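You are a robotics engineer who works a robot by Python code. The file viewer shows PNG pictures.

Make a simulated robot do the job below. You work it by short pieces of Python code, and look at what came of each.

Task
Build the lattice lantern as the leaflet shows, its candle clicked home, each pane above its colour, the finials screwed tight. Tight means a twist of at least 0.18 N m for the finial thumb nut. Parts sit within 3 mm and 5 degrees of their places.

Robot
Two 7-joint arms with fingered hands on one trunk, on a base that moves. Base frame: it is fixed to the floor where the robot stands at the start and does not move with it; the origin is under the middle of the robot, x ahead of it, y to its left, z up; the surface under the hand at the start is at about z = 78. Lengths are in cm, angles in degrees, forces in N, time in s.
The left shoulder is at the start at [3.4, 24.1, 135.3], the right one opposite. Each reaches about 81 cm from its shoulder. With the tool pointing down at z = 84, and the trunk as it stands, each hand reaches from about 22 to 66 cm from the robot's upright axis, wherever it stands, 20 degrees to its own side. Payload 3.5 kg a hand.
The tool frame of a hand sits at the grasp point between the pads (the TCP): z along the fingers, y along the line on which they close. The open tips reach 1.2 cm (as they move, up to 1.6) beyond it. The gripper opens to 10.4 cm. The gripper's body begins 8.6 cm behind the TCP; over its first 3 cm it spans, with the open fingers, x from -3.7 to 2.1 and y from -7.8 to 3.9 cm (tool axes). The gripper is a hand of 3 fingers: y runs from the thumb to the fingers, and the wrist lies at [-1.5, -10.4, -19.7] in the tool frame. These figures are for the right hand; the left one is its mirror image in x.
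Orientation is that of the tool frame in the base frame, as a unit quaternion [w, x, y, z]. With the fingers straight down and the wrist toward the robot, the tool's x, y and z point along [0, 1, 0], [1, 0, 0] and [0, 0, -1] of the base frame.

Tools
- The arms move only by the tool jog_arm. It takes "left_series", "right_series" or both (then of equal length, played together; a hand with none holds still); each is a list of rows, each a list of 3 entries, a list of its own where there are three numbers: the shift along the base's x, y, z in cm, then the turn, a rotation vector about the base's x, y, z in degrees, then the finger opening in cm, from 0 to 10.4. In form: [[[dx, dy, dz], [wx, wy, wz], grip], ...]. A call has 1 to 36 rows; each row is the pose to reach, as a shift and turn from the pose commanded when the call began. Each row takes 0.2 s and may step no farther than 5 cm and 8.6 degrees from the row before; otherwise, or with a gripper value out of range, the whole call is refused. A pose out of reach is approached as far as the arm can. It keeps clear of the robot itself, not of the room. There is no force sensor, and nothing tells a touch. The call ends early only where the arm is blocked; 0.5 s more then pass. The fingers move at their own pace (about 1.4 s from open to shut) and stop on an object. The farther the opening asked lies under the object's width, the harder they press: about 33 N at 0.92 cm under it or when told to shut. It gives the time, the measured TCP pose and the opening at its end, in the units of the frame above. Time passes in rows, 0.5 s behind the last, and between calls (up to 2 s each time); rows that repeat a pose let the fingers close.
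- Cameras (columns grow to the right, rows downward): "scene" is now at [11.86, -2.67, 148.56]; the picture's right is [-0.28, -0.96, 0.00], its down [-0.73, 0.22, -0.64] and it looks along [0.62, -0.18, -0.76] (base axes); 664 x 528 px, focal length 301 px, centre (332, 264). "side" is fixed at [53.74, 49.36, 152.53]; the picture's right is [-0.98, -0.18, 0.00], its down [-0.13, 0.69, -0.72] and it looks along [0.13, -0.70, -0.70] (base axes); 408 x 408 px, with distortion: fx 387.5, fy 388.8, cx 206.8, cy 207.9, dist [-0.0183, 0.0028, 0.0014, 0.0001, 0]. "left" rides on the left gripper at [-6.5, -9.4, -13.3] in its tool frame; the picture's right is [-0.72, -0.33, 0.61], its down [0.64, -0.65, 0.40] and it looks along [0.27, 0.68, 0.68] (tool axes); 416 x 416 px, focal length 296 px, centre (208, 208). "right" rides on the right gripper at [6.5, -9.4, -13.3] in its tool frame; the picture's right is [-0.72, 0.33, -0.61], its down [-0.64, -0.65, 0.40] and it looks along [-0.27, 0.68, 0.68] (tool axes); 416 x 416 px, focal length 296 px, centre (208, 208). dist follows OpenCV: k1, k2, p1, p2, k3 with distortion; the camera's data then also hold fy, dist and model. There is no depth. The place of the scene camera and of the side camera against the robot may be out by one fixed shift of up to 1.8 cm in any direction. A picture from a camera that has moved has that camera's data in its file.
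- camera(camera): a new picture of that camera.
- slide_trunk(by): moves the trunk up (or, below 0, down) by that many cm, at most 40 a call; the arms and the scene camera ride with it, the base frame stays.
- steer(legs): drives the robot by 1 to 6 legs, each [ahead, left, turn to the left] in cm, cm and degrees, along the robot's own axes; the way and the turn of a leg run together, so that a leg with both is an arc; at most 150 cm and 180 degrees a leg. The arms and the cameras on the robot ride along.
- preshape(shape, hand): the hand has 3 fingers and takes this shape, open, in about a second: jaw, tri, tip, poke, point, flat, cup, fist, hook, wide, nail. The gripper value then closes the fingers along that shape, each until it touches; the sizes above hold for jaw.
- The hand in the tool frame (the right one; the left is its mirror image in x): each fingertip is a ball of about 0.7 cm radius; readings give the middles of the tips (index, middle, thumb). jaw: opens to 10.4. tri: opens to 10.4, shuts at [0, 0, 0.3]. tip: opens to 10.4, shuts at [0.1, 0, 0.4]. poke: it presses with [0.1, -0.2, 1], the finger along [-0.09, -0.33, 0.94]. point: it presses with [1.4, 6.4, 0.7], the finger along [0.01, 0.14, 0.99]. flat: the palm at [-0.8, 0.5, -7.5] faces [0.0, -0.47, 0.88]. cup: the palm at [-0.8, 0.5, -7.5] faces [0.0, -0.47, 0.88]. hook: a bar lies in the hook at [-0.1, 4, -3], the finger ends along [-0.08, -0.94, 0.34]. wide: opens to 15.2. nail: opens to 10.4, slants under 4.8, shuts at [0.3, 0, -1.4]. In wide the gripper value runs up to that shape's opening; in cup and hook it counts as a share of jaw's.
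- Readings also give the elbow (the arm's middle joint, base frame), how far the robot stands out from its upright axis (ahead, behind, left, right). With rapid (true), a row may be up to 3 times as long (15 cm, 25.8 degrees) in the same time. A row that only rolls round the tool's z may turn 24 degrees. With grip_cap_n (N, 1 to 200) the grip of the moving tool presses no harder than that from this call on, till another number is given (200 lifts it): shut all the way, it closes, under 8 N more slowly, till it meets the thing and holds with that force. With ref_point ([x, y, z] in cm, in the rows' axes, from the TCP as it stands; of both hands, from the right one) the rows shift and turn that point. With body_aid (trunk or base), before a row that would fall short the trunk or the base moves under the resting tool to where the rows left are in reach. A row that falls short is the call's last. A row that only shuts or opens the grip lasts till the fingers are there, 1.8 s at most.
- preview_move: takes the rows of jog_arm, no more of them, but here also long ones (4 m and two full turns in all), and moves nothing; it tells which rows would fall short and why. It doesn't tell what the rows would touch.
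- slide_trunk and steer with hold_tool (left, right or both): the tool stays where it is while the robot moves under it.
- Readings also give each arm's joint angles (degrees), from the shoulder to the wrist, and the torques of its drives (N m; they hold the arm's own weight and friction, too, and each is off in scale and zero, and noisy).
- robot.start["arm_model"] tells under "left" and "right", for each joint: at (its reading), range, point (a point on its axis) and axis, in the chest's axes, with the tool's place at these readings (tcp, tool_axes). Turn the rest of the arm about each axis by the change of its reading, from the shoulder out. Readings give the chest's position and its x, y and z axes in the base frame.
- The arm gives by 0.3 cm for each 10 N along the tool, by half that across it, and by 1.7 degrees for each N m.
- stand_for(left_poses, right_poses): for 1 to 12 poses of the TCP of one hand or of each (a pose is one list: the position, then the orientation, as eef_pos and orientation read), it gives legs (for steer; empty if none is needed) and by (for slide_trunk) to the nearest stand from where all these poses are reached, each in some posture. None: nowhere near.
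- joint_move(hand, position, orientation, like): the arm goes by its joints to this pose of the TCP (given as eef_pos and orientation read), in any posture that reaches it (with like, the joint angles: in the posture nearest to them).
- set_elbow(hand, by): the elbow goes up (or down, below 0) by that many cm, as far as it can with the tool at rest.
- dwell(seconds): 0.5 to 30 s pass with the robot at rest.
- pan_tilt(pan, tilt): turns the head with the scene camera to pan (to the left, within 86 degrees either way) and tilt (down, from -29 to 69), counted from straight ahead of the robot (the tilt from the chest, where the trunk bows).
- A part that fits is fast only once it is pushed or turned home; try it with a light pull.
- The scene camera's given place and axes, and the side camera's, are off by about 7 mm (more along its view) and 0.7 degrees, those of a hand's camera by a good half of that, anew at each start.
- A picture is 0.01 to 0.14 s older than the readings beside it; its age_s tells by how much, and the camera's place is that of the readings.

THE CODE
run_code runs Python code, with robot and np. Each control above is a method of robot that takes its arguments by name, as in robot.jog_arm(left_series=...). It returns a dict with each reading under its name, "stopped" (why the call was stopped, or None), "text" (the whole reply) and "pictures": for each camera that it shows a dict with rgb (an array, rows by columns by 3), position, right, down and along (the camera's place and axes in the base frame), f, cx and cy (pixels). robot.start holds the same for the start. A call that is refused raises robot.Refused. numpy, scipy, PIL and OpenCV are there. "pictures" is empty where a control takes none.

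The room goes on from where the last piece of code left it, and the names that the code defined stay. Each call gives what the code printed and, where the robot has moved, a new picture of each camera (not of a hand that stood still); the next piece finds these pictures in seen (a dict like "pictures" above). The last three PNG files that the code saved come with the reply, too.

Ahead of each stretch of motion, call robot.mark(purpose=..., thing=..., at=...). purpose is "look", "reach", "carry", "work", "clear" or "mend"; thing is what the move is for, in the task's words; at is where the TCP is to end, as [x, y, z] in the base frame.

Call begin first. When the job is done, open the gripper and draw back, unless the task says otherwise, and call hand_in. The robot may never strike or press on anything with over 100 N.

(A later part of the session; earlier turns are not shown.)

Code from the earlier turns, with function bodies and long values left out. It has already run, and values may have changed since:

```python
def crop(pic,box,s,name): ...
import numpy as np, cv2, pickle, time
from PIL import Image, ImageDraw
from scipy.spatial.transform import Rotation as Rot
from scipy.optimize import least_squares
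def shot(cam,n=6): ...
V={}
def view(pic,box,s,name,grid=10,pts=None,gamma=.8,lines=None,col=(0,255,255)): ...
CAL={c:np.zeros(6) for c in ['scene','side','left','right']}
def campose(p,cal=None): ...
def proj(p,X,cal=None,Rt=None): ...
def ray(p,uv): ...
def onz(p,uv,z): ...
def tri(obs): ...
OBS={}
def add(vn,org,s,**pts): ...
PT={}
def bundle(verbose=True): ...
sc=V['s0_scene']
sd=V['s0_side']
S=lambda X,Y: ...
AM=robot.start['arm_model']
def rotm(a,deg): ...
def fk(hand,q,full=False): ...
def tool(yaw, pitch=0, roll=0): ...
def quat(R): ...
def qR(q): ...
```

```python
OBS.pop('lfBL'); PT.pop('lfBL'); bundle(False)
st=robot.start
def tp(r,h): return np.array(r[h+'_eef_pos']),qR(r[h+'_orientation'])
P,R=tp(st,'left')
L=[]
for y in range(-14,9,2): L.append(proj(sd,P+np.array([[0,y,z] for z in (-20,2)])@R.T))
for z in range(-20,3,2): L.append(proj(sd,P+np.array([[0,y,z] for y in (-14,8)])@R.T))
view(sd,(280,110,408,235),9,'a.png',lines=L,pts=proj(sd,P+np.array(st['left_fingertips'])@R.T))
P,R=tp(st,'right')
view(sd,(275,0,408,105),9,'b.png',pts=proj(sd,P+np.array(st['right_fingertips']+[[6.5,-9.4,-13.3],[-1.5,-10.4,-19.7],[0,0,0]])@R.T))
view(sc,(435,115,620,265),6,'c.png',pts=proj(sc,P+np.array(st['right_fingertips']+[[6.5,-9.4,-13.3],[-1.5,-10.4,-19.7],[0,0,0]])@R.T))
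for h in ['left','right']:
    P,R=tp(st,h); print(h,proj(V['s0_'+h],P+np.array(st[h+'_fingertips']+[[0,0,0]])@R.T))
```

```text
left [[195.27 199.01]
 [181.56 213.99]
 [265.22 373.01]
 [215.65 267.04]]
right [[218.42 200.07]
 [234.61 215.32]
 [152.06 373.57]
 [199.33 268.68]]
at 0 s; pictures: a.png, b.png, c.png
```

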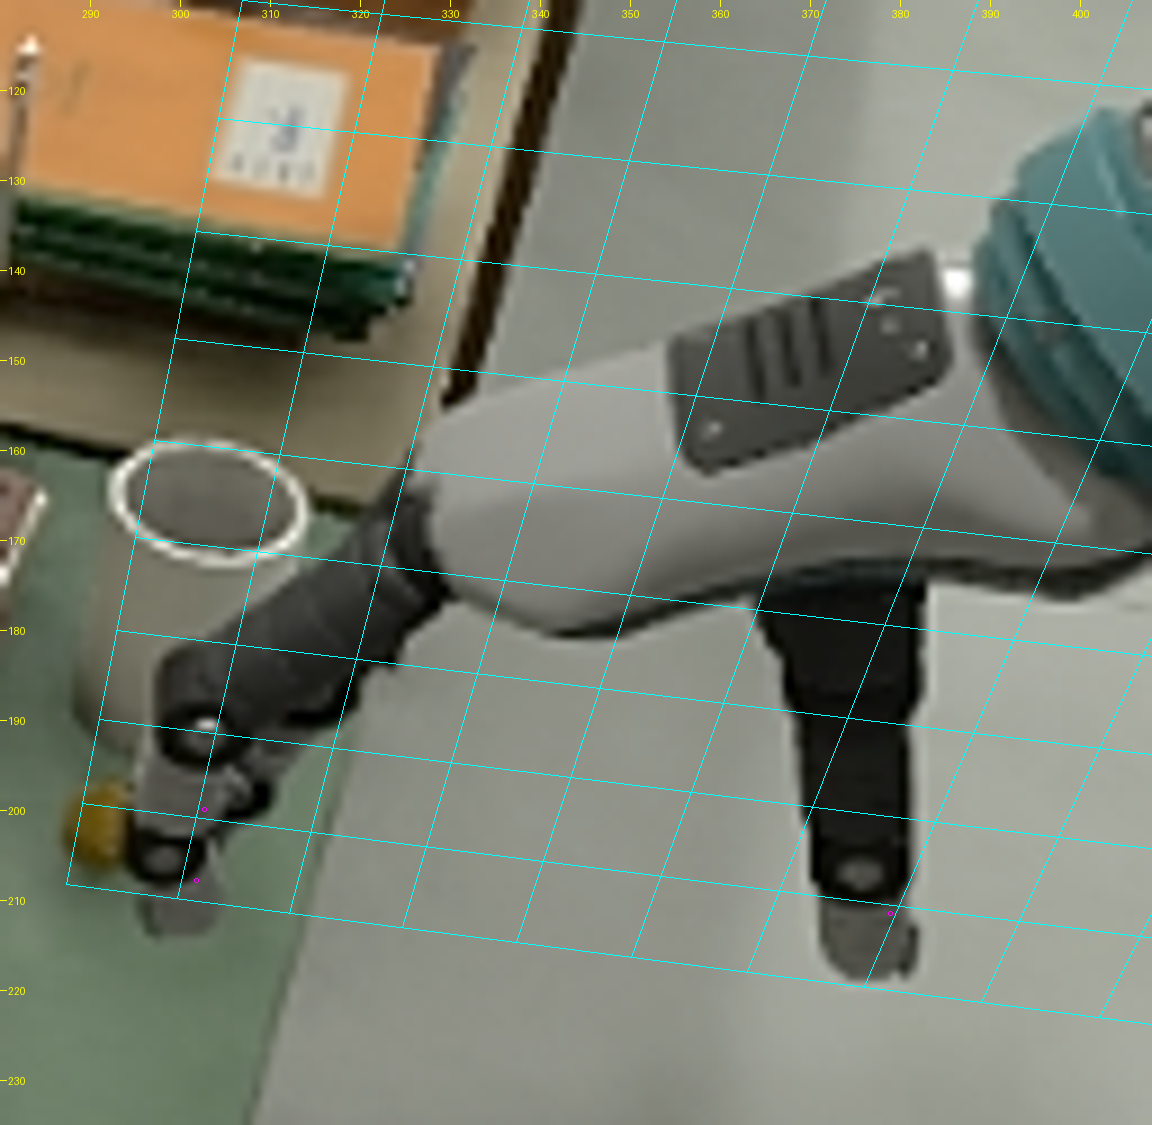

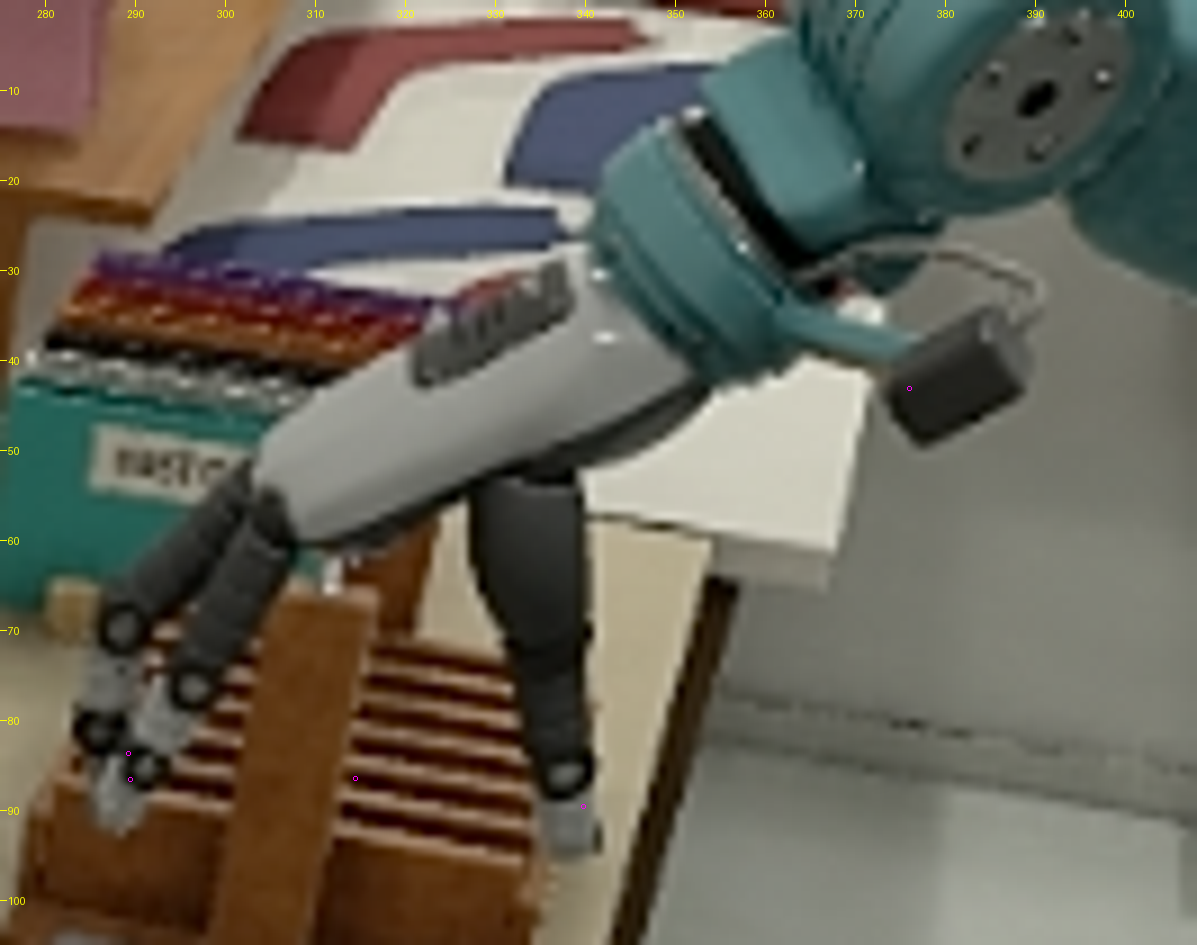

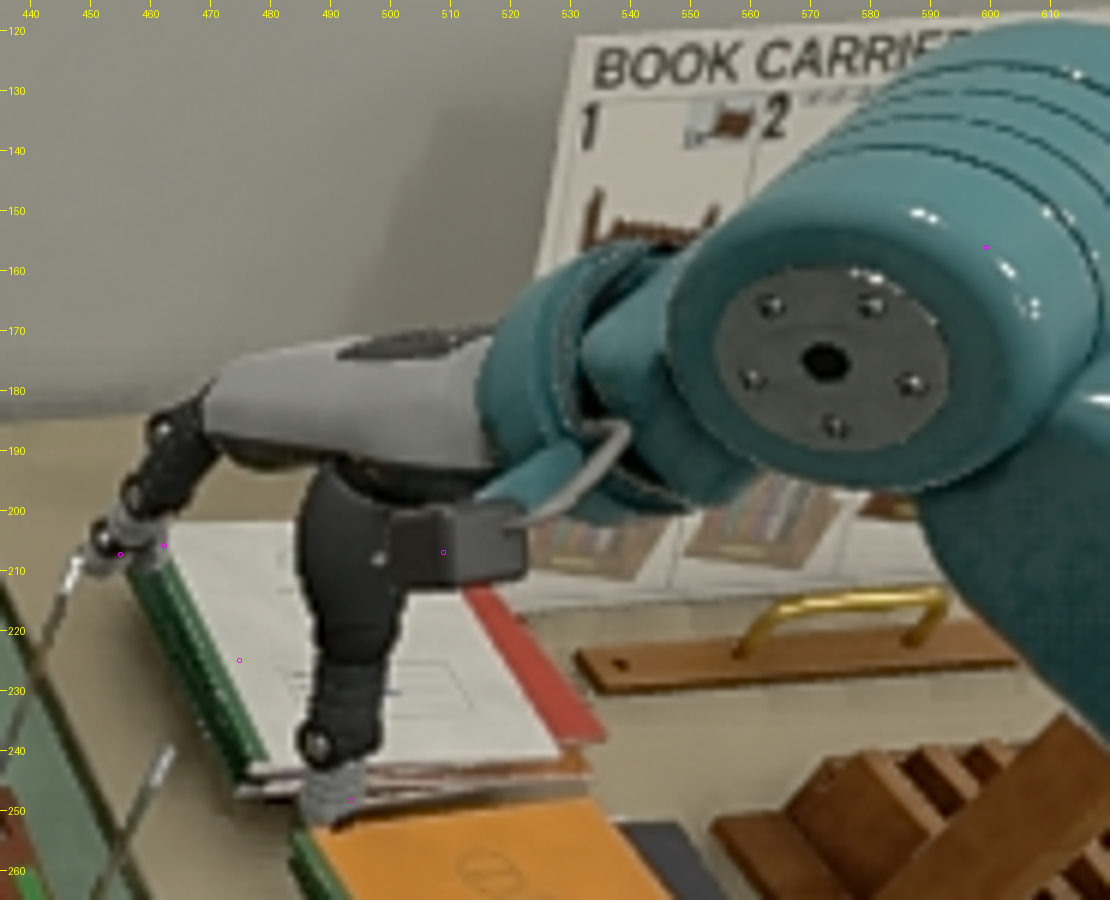

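```python
KN=[]  # (view, world point, uv, sigma)
def known(vn,org,s,X,XY,sig): KN.append((vn,np.array(X),np.array([org[0]+XY[0]/s,org[1]+XY[1]/s]),sig))
def tips(r,h):
    P,R=tp(r,h); return P+np.array(r[h+'_fingertips'])@R.T
tl,tr=tips(st,'left'),tips(st,'right')
known('s0_side',(280,110),9,tl[2],(868,945),.8); known('s0_side',(280,110),9,tl[1],(177,900),.8)
known('s0_side',(275,0),9,tr[2],(568,828),.8); known('s0_side',(275,0),9,tr[0],(118,802),.8)
known('s0_scene',(435,115),6,tr[2],(330,797),.8); known('s0_scene',(435,115),6,tr[0],(100,553),.8)
known('s0_scene',(215,190),7,tl[2],(282,928),.8)
known('s0_right',(0,140),5,tr[0],(1064,285),1.5); known('s0_right',(0,140),5,tr[1],(1142,358),1.5); known('s0_right',(0,140),5,tr[2],(715,1165),3)
known('s0_left',(160,70),5,tl[0],(190,655),1.5); known('s0_left',(160,70),5,tl[1],(110,725),1.5); known('s0_left',(0,0),3,tl[2],(803,1125),3)
def bundle(verbose=True,show=None):
    names=[k for k in OBS if len(OBS[k])>=2]
    cams=['scene','side','left','right']
    x0=np.concatenate([CAL[c] for c in cams]+[tri(list(OBS[k].items())) for k in names])
    sig={'scene':[1.2,1.2,1.4,.7,.7,.7],'side':[1.2,1.2,1.4,.7,.7,.7],'left':[.3,.3,.4,.35,.35,.35],'right':[.3,.3,.4,.35,.35,.35]}
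    byv={}
    for i,k in enumerate(names):
        for vn,uv in OBS[k].items(): byv.setdefault(vn,[]).append((i,uv))
    def f(x):
        out=[x[6*i:6*i+6]/np.array(sig[c]) for i,c in enumerate(cams)]
        X=x[24:].reshape(-1,3)
        for vn,l in byv.items():
            p=V[vn]; ci=cams.index(p['cam'])
            out.append(((proj(p,X[[i for i,_ in l]],x[6*ci:6*ci+6])-np.array([u for _,u in l]))/.4).ravel())
        for vn,Xk,uv,sg in KN:
            p=V[vn]; ci=cams.index(p['cam']); out.append((proj(p,Xk,x[6*ci:6*ci+6])-uv)/sg)
        return np.concatenate(out)
    s=least_squares(f,x0,loss='soft_l1',f_scale=2)
    for i,c in enumerate(cams): CAL[c]=s.x[6*i:6*i+6]
    for i,k in enumerate(names): PT[k]=s.x[24+3*i:27+3*i]
    if verbose:
        print(CAL)
        print([(vn,(proj(V[vn],Xk)-uv).round(1).tolist()) for vn,Xk,uv,sg in KN])
        for k in names:
            if show is None or k in show: print(k,PT[k],[round(float(np.linalg.norm(proj(V[vn],PT[k])-uv)),1) for vn,uv in OBS[k].items()])
bundle()
```

```text
{'scene': array([-0.77,  0.57, -0.28, -0.55, -0.64, -0.1 ]), 'side': array([ 0.68,  0.26, -0.92,  0.03, -0.26,  0.14]), 'left': array([ 0.01, -0.21, -0.32, -0.06,  0.15,  0.18]), 'right': array([ 0.46,  0.07, -0.46, -0.28,  0.22,  0.17])}
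[('s0_side', [0.3, -0.7]), ('s0_side', [0.3, 0.7]), ('s0_side', [0.3, -0.5]), ('s0_side', [0.1, -0.5]), ('s0_scene', [0.2, 1.0]), ('s0_scene', [0.6, 1.0]), ('s0_scene', [0.0, -0.4]), ('s0_right', [0.1, 0.2]), ('s0_right', [0.7, 0.7]), ('s0_right', [1.7, -6.8]), ('s0_left', [-1.6, 0.5]), ('s0_left', [0.9, 1.1]), ('s0_left', [-2.0, -4.1])]
rBL [ 63.66 -35.21  98.37] [0.5, 0.6, 0.5]
rBR [ 61.36 -46.63  98.14] [0.1, 0.4, 0.3]
rFL [ 52.59 -32.73  98.4 ] [0.5, 0.3, 0.1]
rFR [ 49.94 -43.89  98.38] [0.4, 0.3, 0.1]
chim [ 42.57 -38.42  86.2 ] [0.4, 0.5, 0.3]
nA [ 44.67 -31.11  78.79] [0.4, 0.3, 0.1]
nB [ 42.46 -46.61  78.79] [0.0, 0.0]
nC [ 78.32 -53.29  80.14] [0.6, 0.3]
leafR [ 68.78 -46.58  78.46] [0.5, 0.2, 0.2]
mY [ 58.5  -32.85  80.87] [0.4, 0.6, 0.4]
mB [ 63.77 -41.18  81.29] [0.1, 0.0, 0.1]
mG [ 55.38 -46.4   81.2 ] [0.6, 0.3, 0.4]
mR [ 50.13 -38.06  81.06] [0.2, 0.1, 0.1]
disc [ 56.94 -39.59  81.42] [0.1, 0.0, 0.0]
pBL [ 66.36 -33.54  81.22] [0.2, 0.1]
pBR [ 62.71 -48.93  81.49] [0.5, 0.3]
L4r [ 61.53 -25.61  89.72] [0.1, 0.3, 0.2]
L3r [ 58.2  -25.02  89.74] [0.2, 0.2, 0.3]
L2r [ 54.93 -24.54  89.62] [0.0, 0.1, 0.1]
L1r [ 51.57 -23.95  89.66] [0.3, 0.4, 0.3]
L4l [ 63.07 -15.47  89.99] [0.4, 0.2, 0.3]
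L3l [ 59.7  -14.87  90.02] [0.1, 0.0, 0.0]
L2l [ 56.4  -14.28  90.05] [0.0, 0.1, 0.0]
L1l [ 53.12 -13.74  89.95] [0.3, 0.2, 0.1]
P1 [71.41 -6.62 95.05] [0.0, 0.1, 0.0]
P2 [72.48 -1.17 94.93] [0.1, 0.1, 0.1]
P3 [73.43  4.24 95.1 ] [0.2, 0.2, 0.1]
Gl [55.25 -1.97 82.67] [0.3, 0.4, 0.2]
Gr [ 53.59 -11.83  82.71] [0.4, 0.0, 0.2]
Yl [58.53 -2.42 82.96] [0.2, 0.7, 0.3]
Yr [ 56.93 -12.45  82.76] [0.2, 0.4, 0.1]
Rr [ 60.14 -12.94  82.97] [0.2, 0.0, 0.1]
Br [ 63.51 -13.53  82.82] [0.2, 0.1, 0.2]
cand [ 70.04 -14.15  81.52] [0.2, 0.0, 0.1]
flame [ 70.   -14.21  83.77] [0.8, 0.0, 0.3]
rackFL [53.53 -0.67 78.82] [0.2, 0.4, 0.2]
nD [101.23  -4.3   79.34] [0.2, 0.2, 0.2]
pbBR [ 73.32 -10.16  78.99] [0.4, 0.2]
P4 [74.52  9.68 94.93] [0.4, 0.4]
Rl [61.84 -3.07 82.82] [0.3, 0.2]
Bl [65.17 -3.61 82.83] [0.3, 0.2]
h1 [66.87  6.5  79.05] [0.1, 0.1]
h2 [55.52  8.67 79.1 ] [0.1, 0.0]
h3 [68.97 17.79 79.05] [0.1, 0.1]
h4 [57.66 19.95 79.03] [0.0, 0.0]
knob [62.2  13.19 83.25] [0.1, 0.1]
c1 [68.3   4.17 78.85] [0.2, 0.2]
c2 [53.22  7.08 78.7 ] [0.1, 0.1]
c3 [71.19 19.33 78.87] [0.1, 0.1]
pbFR [68.53 -9.26 78.97] [0.3, 0.2]
pbFL [72.84 13.13 78.72] [0.1, 0.1]
lfTL [ 94.63 -10.69 104.64] [0.0, 0.0]
lfTR [ 82.72 -50.51 104.58] [0.1, 0.1]
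at 0 s; pictures: none, as the robot has not moved
```

```python
RNG={h:np.array(AM[h]['range']) for h in AM}
def arm_solutions(hand,Pc,Tc,n=48):
    # Pc,Tc in chest frame; analytic S-R-S with elbow offset. returns list of q
    sg=1 if hand=='left' else -1
    P0,T0,pts0,ax0=FK0[hand]
    S=np.array([2,24.05*sg,0.]); W0=pts0[5]
    Rh=Tc@T0.T; W=Pc+Rh@(W0-P0); d=np.linalg.norm(W-S)
    a=np.hypot(30.16,2.88); b=np.hypot(27.84,2.88)
    c=(d*d-a*a-b*b)/(2*a*b)
    if abs(c)>1: return np.zeros((0,7))
    q4=np.degrees(np.arccos(c)+np.arctan2(2.88,30.16)+np.arctan2(2.88,27.84))
    E0=np.array([4.88,24.05*sg,-30.16]); R4=rotm([0,-1,0],q4); Wl=E0+R4@(W0-E0)-S
    u=Wl/np.linalg.norm(Wl); v=(W-S)/d
    k=np.cross(u,v); Ra=Rot.from_rotvec(k/(np.linalg.norm(k)+1e-12)*np.arccos(np.clip(u@v,-1,1)))
    Rs=Rot.from_rotvec(np.outer(np.linspace(0,2*np.pi,n,endpoint=False),v))*Ra
    e=Rs.as_euler('YXZ',degrees=True)
    Rw=(Rot.from_matrix(R4).inv()*Rs.inv()*Rot.from_matrix(Rh)).as_euler('ZYZ',degrees=True)
    out=[]
    wrap=lambda x:(x+180)%360-180
    for e_ in (e,np.c_[e[:,0]+180,180-e[:,1],e[:,2]+180]):
        for w in (Rw,np.c_[Rw[:,0]+180,-Rw[:,1],Rw[:,2]+180]):
            out.append(wrap(np.c_[-e_[:,0],sg*e_[:,1],sg*e_[:,2],np.full(n,q4),sg*w[:,0],-w[:,1],sg*w[:,2]]))
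    return np.vstack(out)
FK0={h:fk(h,[0]*7,True) for h in AM}
def margin(hand,Q): return np.minimum(Q-RNG[hand][:,0],RNG[hand][:,1]-Q).min(-1)
def chest(r): return np.array(r['chest position']),np.array(r['chest axes']).T
def best(hand,P,T,ch,ret=False):
    c,C=ch; Q=arm_solutions(hand,C.T@(np.array(P)-c),C.T@T)
    if len(Q)==0: return (-99,None) if ret else -99
    Q=Q[(Q[:,5]<0)&(Q[:,1]<100)&(Q[:,1]>-90)]
    m=margin(hand,Q); m=np.minimum(m,(Q[:,3]-25)); m=np.minimum(m,Q[:,1]-0); i=m.argmax()
    return (m[i],Q[i]) if ret else m[i]
P,R=tp(st,'right'); c,C=chest(st)
Q=arm_solutions('right',C.T@(P-c),C.T@R,360); q=np.array(st['right_joint angles']); print(Q[np.abs(Q-q).sum(1).argmin()],q)
P,R=tp(st,'left')
Q=arm_solutions('left',C.T@(P-c),C.T@R,360); q=np.array(st['left_joint angles']); print(Q[np.abs(Q-q).sum(1).argmin()],q)
def mkch(x,y,hd,z,pitch=2.3):
    Rz=rotm([0,0,1],hd); return np.array([x,y,0])+Rz@np.array([1.4,0,z]),Rz@rotm([0,1,0],pitch)
poses={'cand':([70.2,-13.8,80],-12),'candpl':([57,-39,83],-12),'chim':([42.8,-38,84],-12),'P1':([71.6,-6.3,92],-11),'P4':([74.7,10,92],-11),'P4up':([74.7,10,100],-11),
'rFL':([52.8,-32.4,114],-12),'rFR':([50.2,-43.5,114],-12),'rBR':([61.6,-46.2,114],-12),'L1':([52.5,-18.5,88],-9),'latF':([51.5,-38,109],-12),'latL':([58.3,-33.6,109],78),'latR':([55.9,-44.9,109],78),'latL0':([58.3,-33.6,90],78),'latR0':([55.9,-44.9,90],78),'paneG':([54.6,-6.6,81],-9),'paneB':([64.5,-8.2,81],-9),'roof':([62.3,13.5,82],-11)}
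res=[]
for dist in [24,28,32,36]:
  for lat in [-15,-10,-5,0,5,10]:
    for hd in [-25,-10,5]:
      for z in [135,128,120,112]:
        n_=np.array([.984,-.18]); t_=np.array([.18,.984]); xy=n_*(43.2-dist)+t_*lat
        ch=mkch(xy[0],xy[1],hd,z)
        ms={k:best('right',p,tool(y),ch) for k,(p,y) in poses.items()}
        res.append((min(ms.values()),dist,lat,hd,z,xy,ms))
res.sort(key=lambda a:-a[0])
for a in res[:12]: print(a[:6],{k:int(v) for k,v in a[6].items()})
```

```text
[ 12.37  57.38  -2.61 118.65  48.14 -78.66  25.63] [ 13.   57.2  -3.  118.4  48.  -78.9  25.6]
[  26.37   -6.7   -37.89  121.39  -14.57 -114.31   30.35] [  26.4   -6.9  -37.4  121.3  -14.5 -114.3   29.8]
(np.float64(3.2173281149345314), 32, 10, 5, 120, array([12.82,  7.82])) {'cand': 42, 'candpl': 39, 'chim': 15, 'P1': 35, 'P4': 3, 'P4up': 4, 'rFL': 18, 'rFR': 19, 'rBR': 44, 'L1': 7, 'latF': 20, 'latL': 26, 'latR': 14, 'latL0': 41, 'latR0': 24, 'paneG': 22, 'paneB': 41, 'roof': 4}
(np.float64(1.409289086872377), 32, 10, 5, 112, array([12.82,  7.82])) {'cand': 46, 'candpl': 31, 'chim': 7, 'P1': 36, 'P4': 4, 'P4up': 3, 'rFL': 15, 'rFR': 17, 'rBR': 28, 'L1': 1, 'latF': 21, 'latL': 19, 'latR': 5, 'latL0': 36, 'latR0': 26, 'paneG': 13, 'paneB': 34, 'roof': 5}
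(np.float64(1.2037512700487696), 28, 10, 5, 128, array([16.76,  7.1 ])) {'cand': 39, 'candpl': 42, 'chim': 22, 'P1': 35, 'P4': 3, 'P4up': 6, 'rFL': 4, 'rFR': 19, 'rBR': 42, 'L1': 10, 'latF': 9, 'latL': 35, 'latR': 27, 'latL0': 47, 'latR0': 30, 'paneG': 29, 'paneB': 38, 'roof': 1}
(np.float64(-0.5334972882085367), 28, 10, 5, 120, array([16.76,  7.1 ])) {'cand': 46, 'candpl': 30, 'chim': 10, 'P1': 37, 'P4': 6, 'P4up': 7, 'rFL': 11, 'rFR': 16, 'rBR': 42, 'L1': 0, 'latF': 12, 'latL': 24, 'latR': 19, 'latL0': 44, 'latR0': 33, 'paneG': 16, 'paneB': 34, 'roof': 4}
(np.float64(-0.700498091304695), 32, 10, 5, 128, array([12.82,  7.82])) {'cand': 35, 'candpl': 50, 'chim': 26, 'P1': 32, 'P4': 0, 'P4up': 3, 'rFL': 12, 'rFR': 26, 'rBR': 52, 'L1': 17, 'latF': 17, 'latL': 34, 'latR': 22, 'latL0': 41, 'latR0': 9, 'paneG': 35, 'paneB': 36, 'roof': 0}
(np.float64(-2.40789256949256), 24, 10, 5, 128, array([20.69,  6.38])) {'cand': 42, 'candpl': 35, 'chim': 19, 'P1': 37, 'P4': 6, 'P4up': 8, 'rFL': -2, 'rFR': 13, 'rBR': 31, 'L1': 4, 'latF': 3, 'latL': 35, 'latR': 29, 'latL0': 49, 'latR0': 38, 'paneG': 24, 'paneB': 39, 'roof': 1}
(np.float64(-3.9681287413918653), 24, 10, 5, 135, array([20.69,  6.38])) {'cand': 35, 'candpl': 49, 'chim': 30, 'P1': 34, 'P4': 2, 'P4up': 6, 'rFL': -3, 'rFR': 11, 'rBR': 33, 'L1': 17, 'latF': 4, 'latL': 38, 'latR': 32, 'latL0': 52, 'latR0': 29, 'paneG': 36, 'paneB': 34, 'roof': -3}
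(np.float64(-4.324820228177288), 28, 10, 5, 135, array([16.76,  7.1 ])) {'cand': 31, 'candpl': 56, 'chim': 35, 'P1': 31, 'P4': -1, 'P4up': 4, 'rFL': 3, 'rFR': 18, 'rBR': 41, 'L1': 23, 'latF': 11, 'latL': 42, 'latR': 30, 'latL0': 42, 'latR0': 11, 'paneG': 36, 'paneB': 32, 'roof': -4}
(np.float64(-5.539402204258124), 28, 5, 5, 112, array([15.86,  2.18])) {'cand': 41, 'candpl': 18, 'chim': -5, 'P1': 29, 'P4': -3, 'P4up': -4, 'rFL': 13, 'rFR': 14, 'rBR': 24, 'L1': -4, 'latF': 15, 'latL': 23, 'latR': 15, 'latL0': 41, 'latR0': 30, 'paneG': 13, 'paneB': 31, 'roof': -4}
(np.float64(-5.995232155878313), 28, 5, 5, 120, array([15.86,  2.18])) {'cand': 37, 'candpl': 25, 'chim': 3, 'P1': 28, 'P4': -4, 'P4up': -3, 'rFL': 7, 'rFR': 15, 'rBR': 36, 'L1': 1, 'latF': 7, 'latL': 30, 'latR': 24, 'latL0': 48, 'latR0': 37, 'paneG': 22, 'paneB': 34, 'roof': -5}
(np.float64(-6.4429084316018645), 24, 5, 5, 120, array([19.79,  1.46])) {'cand': 39, 'candpl': 18, 'chim': 0, 'P1': 29, 'P4': -2, 'P4up': -1, 'rFL': 0, 'rFR': 11, 'rBR': 32, 'L1': -5, 'latF': 0, 'latL': 34, 'latR': 25, 'latL0': 40, 'latR0': 37, 'paneG': 17, 'paneB': 32, 'roof': -6}
(np.float64(-6.963922328921399), 28, 10, 5, 112, array([16.76,  7.1 ])) {'cand': 37, 'candpl': 23, 'chim': 2, 'P1': 37, 'P4': 7, 'P4up': 6, 'rFL': 12, 'rFR': 8, 'rBR': 24, 'L1': -6, 'latF': 11, 'latL': 18, 'latR': 12, 'latL0': 38, 'latR0': 29, 'paneG': 6, 'paneB': 25, 'roof': 5}
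at 0 s; pictures: none, as the robot has not moved
```

```python
def best(hand,P,T,ch,ret=False):
    c,C=ch; Q=arm_solutions(hand,C.T@(np.array(P)-c),C.T@T)
    if len(Q): Q=Q[(Q[:,5]<0)&(Q[:,1]<100)&(Q[:,1]>-90)]
    if len(Q)==0: return (-99,None) if ret else -99
    m=margin(hand,Q); m=np.minimum(m,(Q[:,3]-20)); m=np.minimum(m,Q[:,1]+14); i=m.argmax()
    return (m[i],Q[i]) if ret else m[i]
res=[]
for dist in [26,29,32,35]:
  for lat in [0,4,8,12,16]:
    for hd in [-10,0,10,20]:
      for z in [135.4,128,122]:
        n_=np.array([.984,-.18]); t_=np.array([.18,.984]); xy=n_*(43.2-dist)+t_*lat
        ch=mkch(xy[0],xy[1],hd,z)
        ms={k:best('right',p,tool(y),ch) for k,(p,y) in poses.items()}
        res.append((round(min(ms.values())),dist,lat,hd,z,xy,ms))
res.sort(key=lambda a:-a[0])
for a in res[:10]: print(a[:6],{k:int(v) for k,v in a[6].items()})
for a in [a for a in res if a[4]>135][:4]: print(a[:6],{k:int(v) for k,v in a[6].items()})
ks=['cand','chim','P4','rFL','rBR','L1','latL','latR','latR0','paneG','roof','latF']
print(robot.stand_for(right_poses=[list(poses[k][0])+quat(tool(poses[k][1])) for k in ks])['text'])
```

```text
(12, 29, 12, 0, 128, array([16.13,  9.25])) {'cand': 48, 'candpl': 49, 'chim': 27, 'P1': 44, 'P4': 13, 'P4up': 16, 'rFL': 11, 'rFR': 26, 'rBR': 49, 'L1': 15, 'latF': 16, 'latL': 33, 'latR': 23, 'latL0': 43, 'latR0': 15, 'paneG': 32, 'paneB': 49, 'roof': 13}
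(12, 35, 8, 10, 128, array([9.51, 6.4 ])) {'cand': 48, 'candpl': 51, 'chim': 26, 'P1': 48, 'P4': 12, 'P4up': 18, 'rFL': 14, 'rFR': 23, 'rBR': 51, 'L1': 19, 'latF': 18, 'latL': 35, 'latR': 23, 'latL0': 44, 'latR0': 12, 'paneG': 38, 'paneB': 52, 'roof': 15}
(12, 35, 8, 10, 122, array([9.51, 6.4 ])) {'cand': 56, 'candpl': 42, 'chim': 17, 'P1': 46, 'P4': 17, 'P4up': 19, 'rFL': 18, 'rFR': 21, 'rBR': 47, 'L1': 11, 'latF': 19, 'latL': 29, 'latR': 16, 'latL0': 42, 'latR0': 25, 'paneG': 28, 'paneB': 47, 'roof': 19}
(11, 26, 16, 0, 128, array([19.8 , 12.65])) {'cand': 57, 'candpl': 49, 'chim': 30, 'P1': 43, 'P4': 24, 'P4up': 26, 'rFL': 10, 'rFR': 27, 'rBR': 50, 'L1': 10, 'latF': 17, 'latL': 31, 'latR': 18, 'latL0': 42, 'latR0': 11, 'paneG': 25, 'paneB': 42, 'roof': 21}
(11, 32, 12, 10, 128, array([13.18,  9.79])) {'cand': 59, 'candpl': 50, 'chim': 28, 'P1': 46, 'P4': 27, 'P4up': 30, 'rFL': 12, 'rFR': 26, 'rBR': 46, 'L1': 13, 'latF': 17, 'latL': 34, 'latR': 21, 'latL0': 42, 'latR0': 11, 'paneG': 30, 'paneB': 48, 'roof': 24}
(9, 35, 8, 20, 128, array([9.51, 6.4 ])) {'cand': 60, 'candpl': 46, 'chim': 23, 'P1': 47, 'P4': 33, 'P4up': 36, 'rFL': 9, 'rFR': 23, 'rBR': 35, 'L1': 12, 'latF': 14, 'latL': 35, 'latR': 25, 'latL0': 45, 'latR0': 23, 'paneG': 30, 'paneB': 48, 'roof': 29}
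(8, 32, 8, 10, 128, array([12.46,  5.86])) {'cand': 54, 'candpl': 45, 'chim': 23, 'P1': 47, 'P4': 17, 'P4up': 21, 'rFL': 8, 'rFR': 20, 'rBR': 45, 'L1': 14, 'latF': 12, 'latL': 37, 'latR': 25, 'latL0': 48, 'latR0': 29, 'paneG': 33, 'paneB': 49, 'roof': 16}
(8, 32, 12, 20, 128, array([13.18,  9.79])) {'cand': 53, 'candpl': 39, 'chim': 21, 'P1': 40, 'P4': 42, 'P4up': 38, 'rFL': 8, 'rFR': 26, 'rBR': 39, 'L1': 8, 'latF': 15, 'latL': 21, 'latR': 21, 'latL0': 38, 'latR0': 20, 'paneG': 23, 'paneB': 39, 'roof': 34}
(7, 29, 12, 0, 122, array([16.13,  9.25])) {'cand': 53, 'candpl': 40, 'chim': 18, 'P1': 43, 'P4': 15, 'P4up': 16, 'rFL': 16, 'rFR': 21, 'rBR': 42, 'L1': 7, 'latF': 18, 'latL': 30, 'latR': 17, 'latL0': 43, 'latR0': 27, 'paneG': 22, 'paneB': 41, 'roof': 15}
(7, 32, 4, 10, 122, array([11.74,  1.92])) {'cand': 51, 'candpl': 32, 'chim': 8, 'P1': 43, 'P4': 10, 'P4up': 12, 'rFL': 9, 'rFR': 16, 'rBR': 41, 'L1': 7, 'latF': 9, 'latL': 33, 'latR': 26, 'latL0': 47, 'latR0': 38, 'paneG': 28, 'paneB': 43, 'roof': 11}
(5, 26, 12, 0, 135.4, array([19.08,  8.71])) {'cand': 43, 'candpl': 58, 'chim': 38, 'P1': 43, 'P4': 11, 'P4up': 16, 'rFL': 4, 'rFR': 20, 'rBR': 43, 'L1': 23, 'latF': 13, 'latL': 40, 'latR': 31, 'latL0': 44, 'latR0': 7, 'paneG': 44, 'paneB': 44, 'roof': 8}
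(4, 32, 8, 10, 135.4, array([12.46,  5.86])) {'cand': 38, 'candpl': 60, 'chim': 37, 'P1': 46, 'P4': 9, 'P4up': 18, 'rFL': 6, 'rFR': 19, 'rBR': 44, 'L1': 27, 'latF': 13, 'latL': 41, 'latR': 32, 'latL0': 41, 'latR0': 4, 'paneG': 46, 'paneB': 46, 'roof': 8}
(4, 35, 4, 20, 135.4, array([8.79, 2.46])) {'cand': 38, 'candpl': 57, 'chim': 31, 'P1': 52, 'P4': 3, 'P4up': 24, 'rFL': 4, 'rFR': 16, 'rBR': 35, 'L1': 26, 'latF': 10, 'latL': 38, 'latR': 29, 'latL0': 45, 'latR0': 18, 'paneG': 44, 'paneB': 51, 'roof': 11}
(2, 29, 12, 20, 135.4, array([16.13,  9.25])) {'cand': 60, 'candpl': 37, 'chim': 18, 'P1': 43, 'P4': 40, 'P4up': 39, 'rFL': 2, 'rFR': 21, 'rBR': 41, 'L1': 18, 'latF': 12, 'latL': 21, 'latR': 17, 'latL0': 42, 'latR0': 11, 'paneG': 35, 'paneB': 49, 'roof': 31}
legs: [[15.0, 7.5, 0.0], [0.0, 0.0, 15.0]]
by: -10.0
at 0 s; pictures: scene, side
```

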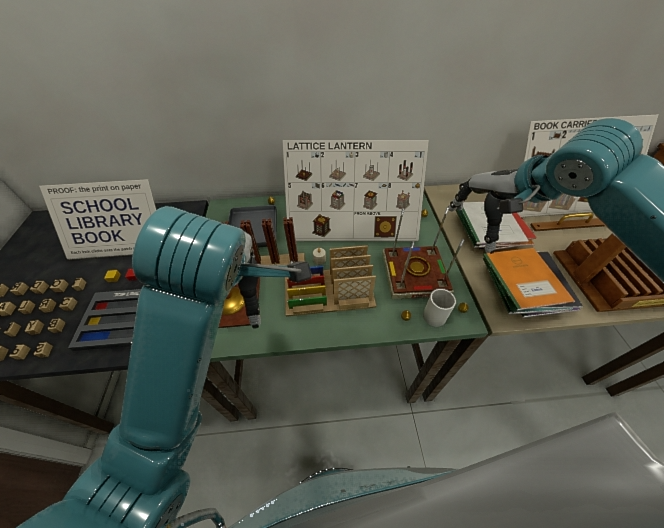

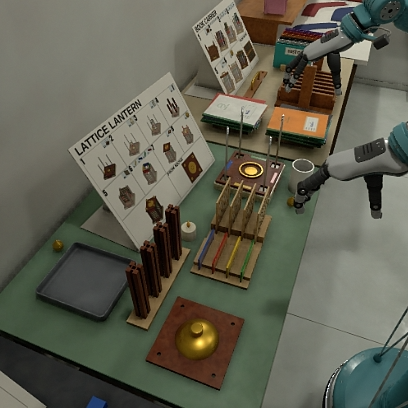

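```python
LOG=[]; CUR={'r':st}
def brief(r,hands=('right',)):
    s='t=%.1f stopped=%s '%(r['time'],r['stopped'])
    for h in hands:
        P,R=tp(r,h); yaw=np.degrees(np.arctan2(R[1,1],R[0,1]))
        s+='\n %s P=%s yaw=%.2f zaxis=%s w=%.2f tips=%s\n  q=%s tau=%s elbow=%s'%(h,P,yaw,np.round(R[:,2],3).tolist(),r[h+'_width'],r[h+'_fingertips'],r[h+'_joint angles'],r[h+'_joint torques'],r[h+'_elbow'])
    s+='\n robot=%s chest=%s'%(r['robot x, y, heading'],r['chest position'])
    print(s)
def keep(r): CUR['r']=r; LOG.append({k:v for k,v in r.items() if k!='pictures'}); return r
def snap(name,cams=('right',),n=6):
    for c in cams:
        V[name+'_'+c]=shot(c,n); V[name+'_'+c]['r']={k:v for k,v in CUR['r'].items() if k not in('pictures','arm_model')}
for c in ['scene','side','left','right']: V['s0_'+c]['r']={k:v for k,v in st.items() if k not in('pictures','arm_model')}
robot.mark(purpose='reach',thing='candle',at=[70.0,-14.1,80.3])
r=keep(robot.steer(legs=[[11.5,7.5,8]])); print(r['text'])
r=keep(robot.slide_trunk(by=-8)); print(r['text'])
snap('s1',('right','left','scene','side'))
```

```text
time: 1.9
left_eef_pos: [50.93, 17.37, 110.11]
left_orientation: [0.0, 0.655, 0.756, 0.0]
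left_width: 10.37
left_shape: jaw
left_fingertips: [[-0.56, 5.81, 0.27], [1.05, 5.89, 0.51], [-0.03, -5.93, 0.21]]
left_joint angles: [26.4, -6.9, -37.4, 121.3, -14.5, -114.3, 29.8]
left_joint torques: [9.48, -3.19, 0.92, 3.59, -0.47, 0.56, 0.18]
left_elbow: [25.9, 29.47, 108.83]
right_eef_pos: [60.02, -23.28, 109.37]
right_orientation: [0.0, 0.655, 0.756, 0.0]
right_width: 10.36
right_shape: jaw
right_fingertips: [[0.63, 5.8, 0.26], [-1.12, 5.89, 0.38], [-0.01, -5.87, 0.23]]
right_joint angles: [13.0, 57.2, -3.0, 118.4, 48.0, -79.0, 25.6]
right_joint torques: [6.63, 8.92, 5.22, 3.11, -0.32, 0.65, -0.17]
right_elbow: [27.16, -39.5, 119.46]
trunk travel left (down, up): [-44.8, 30.6]
robot x, y, heading: [10.98, 8.24, 8.3]
stands out: [51.8, 24.0, 29.9, 57.0]
chest position: [12.4, 8.45, 135.35]
chest axes: [[0.9893, 0.1402, -0.0393], [-0.1403, 0.9901, 0.0003], [0.0389, 0.0052, 0.9992]]
head pan, tilt: [-16.5, 49.9]
time: 3.4
left_eef_pos: [50.98, 17.42, 102.3]
left_orientation: [0.001, 0.655, 0.756, 0.001]
left_width: 10.37
left_shape: jaw
left_fingertips: [[-0.56, 5.81, 0.27], [1.05, 5.89, 0.51], [-0.03, -5.93, 0.21]]
left_joint angles: [25.7, -9.0, -37.3, 124.0, -18.4, -115.2, 26.9]
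left_joint torques: [9.0, -3.26, 0.57, 3.54, -0.34, 0.62, 0.28]
left_elbow: [25.99, 28.36, 100.26]
right_eef_pos: [60.2, -23.11, 101.38]
right_orientation: [0.0, 0.655, 0.756, -0.002]
right_width: 10.36
right_shape: jaw
right_fingertips: [[0.63, 5.8, 0.26], [-1.12, 5.89, 0.38], [-0.01, -5.87, 0.23]]
right_joint angles: [11.1, 62.0, -2.1, 121.4, 50.0, -75.9, 29.2]
right_joint torques: [6.07, 9.15, 5.34, 2.63, -0.47, 0.63, -0.22]
right_elbow: [27.38, -40.53, 113.41]
trunk travel left (down, up): [-36.8, 38.6]
robot x, y, heading: [11.0, 8.26, 8.3]
stands out: [51.8, 24.0, 30.1, 58.3]
chest position: [13.84, 8.67, 127.51]
chest axes: [[0.987, 0.1399, -0.079], [-0.1404, 0.9901, -0.0001], [0.0782, 0.0112, 0.9969]]
head pan, tilt: [-16.5, 49.9]
at 3 s; pictures: scene, right, left, side
```

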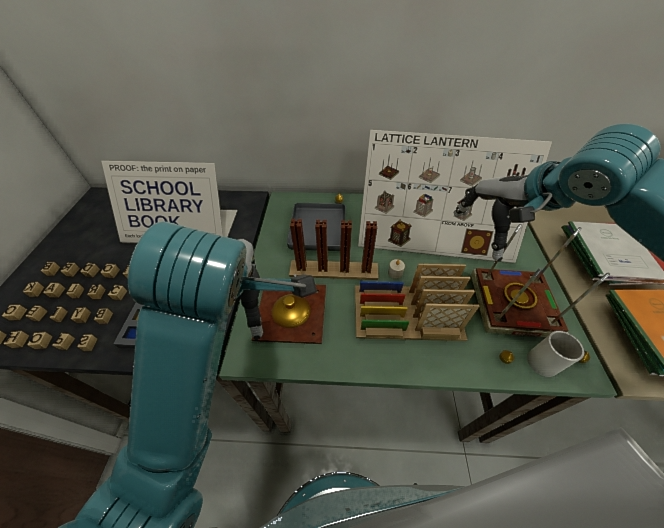

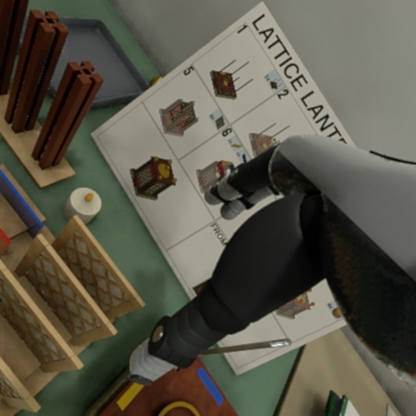

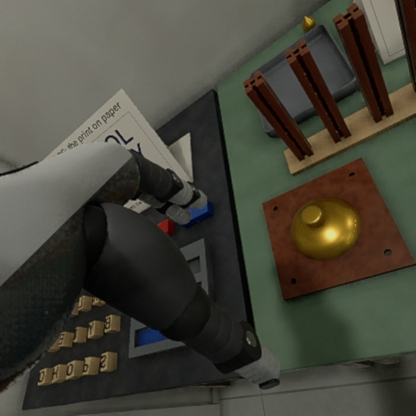

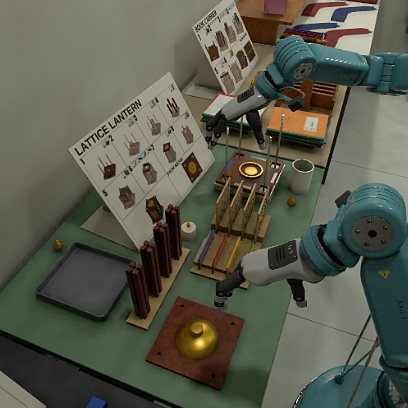

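```python
allp=np.array(list(PT.values()))
view(V['s1_right'],(0,0,200,416),3.2,'a.png',pts=proj(V['s1_right'],allp))
view(V['s1_left'],(230,0,416,310),4.2,'b.png',pts=proj(V['s1_left'],allp))
view(V['s1_scene'],(250,185,630,390),3.6,'c.png',pts=proj(V['s1_scene'],allp))
```

```text
at 3 s; pictures: a.png, b.png, c.png
```

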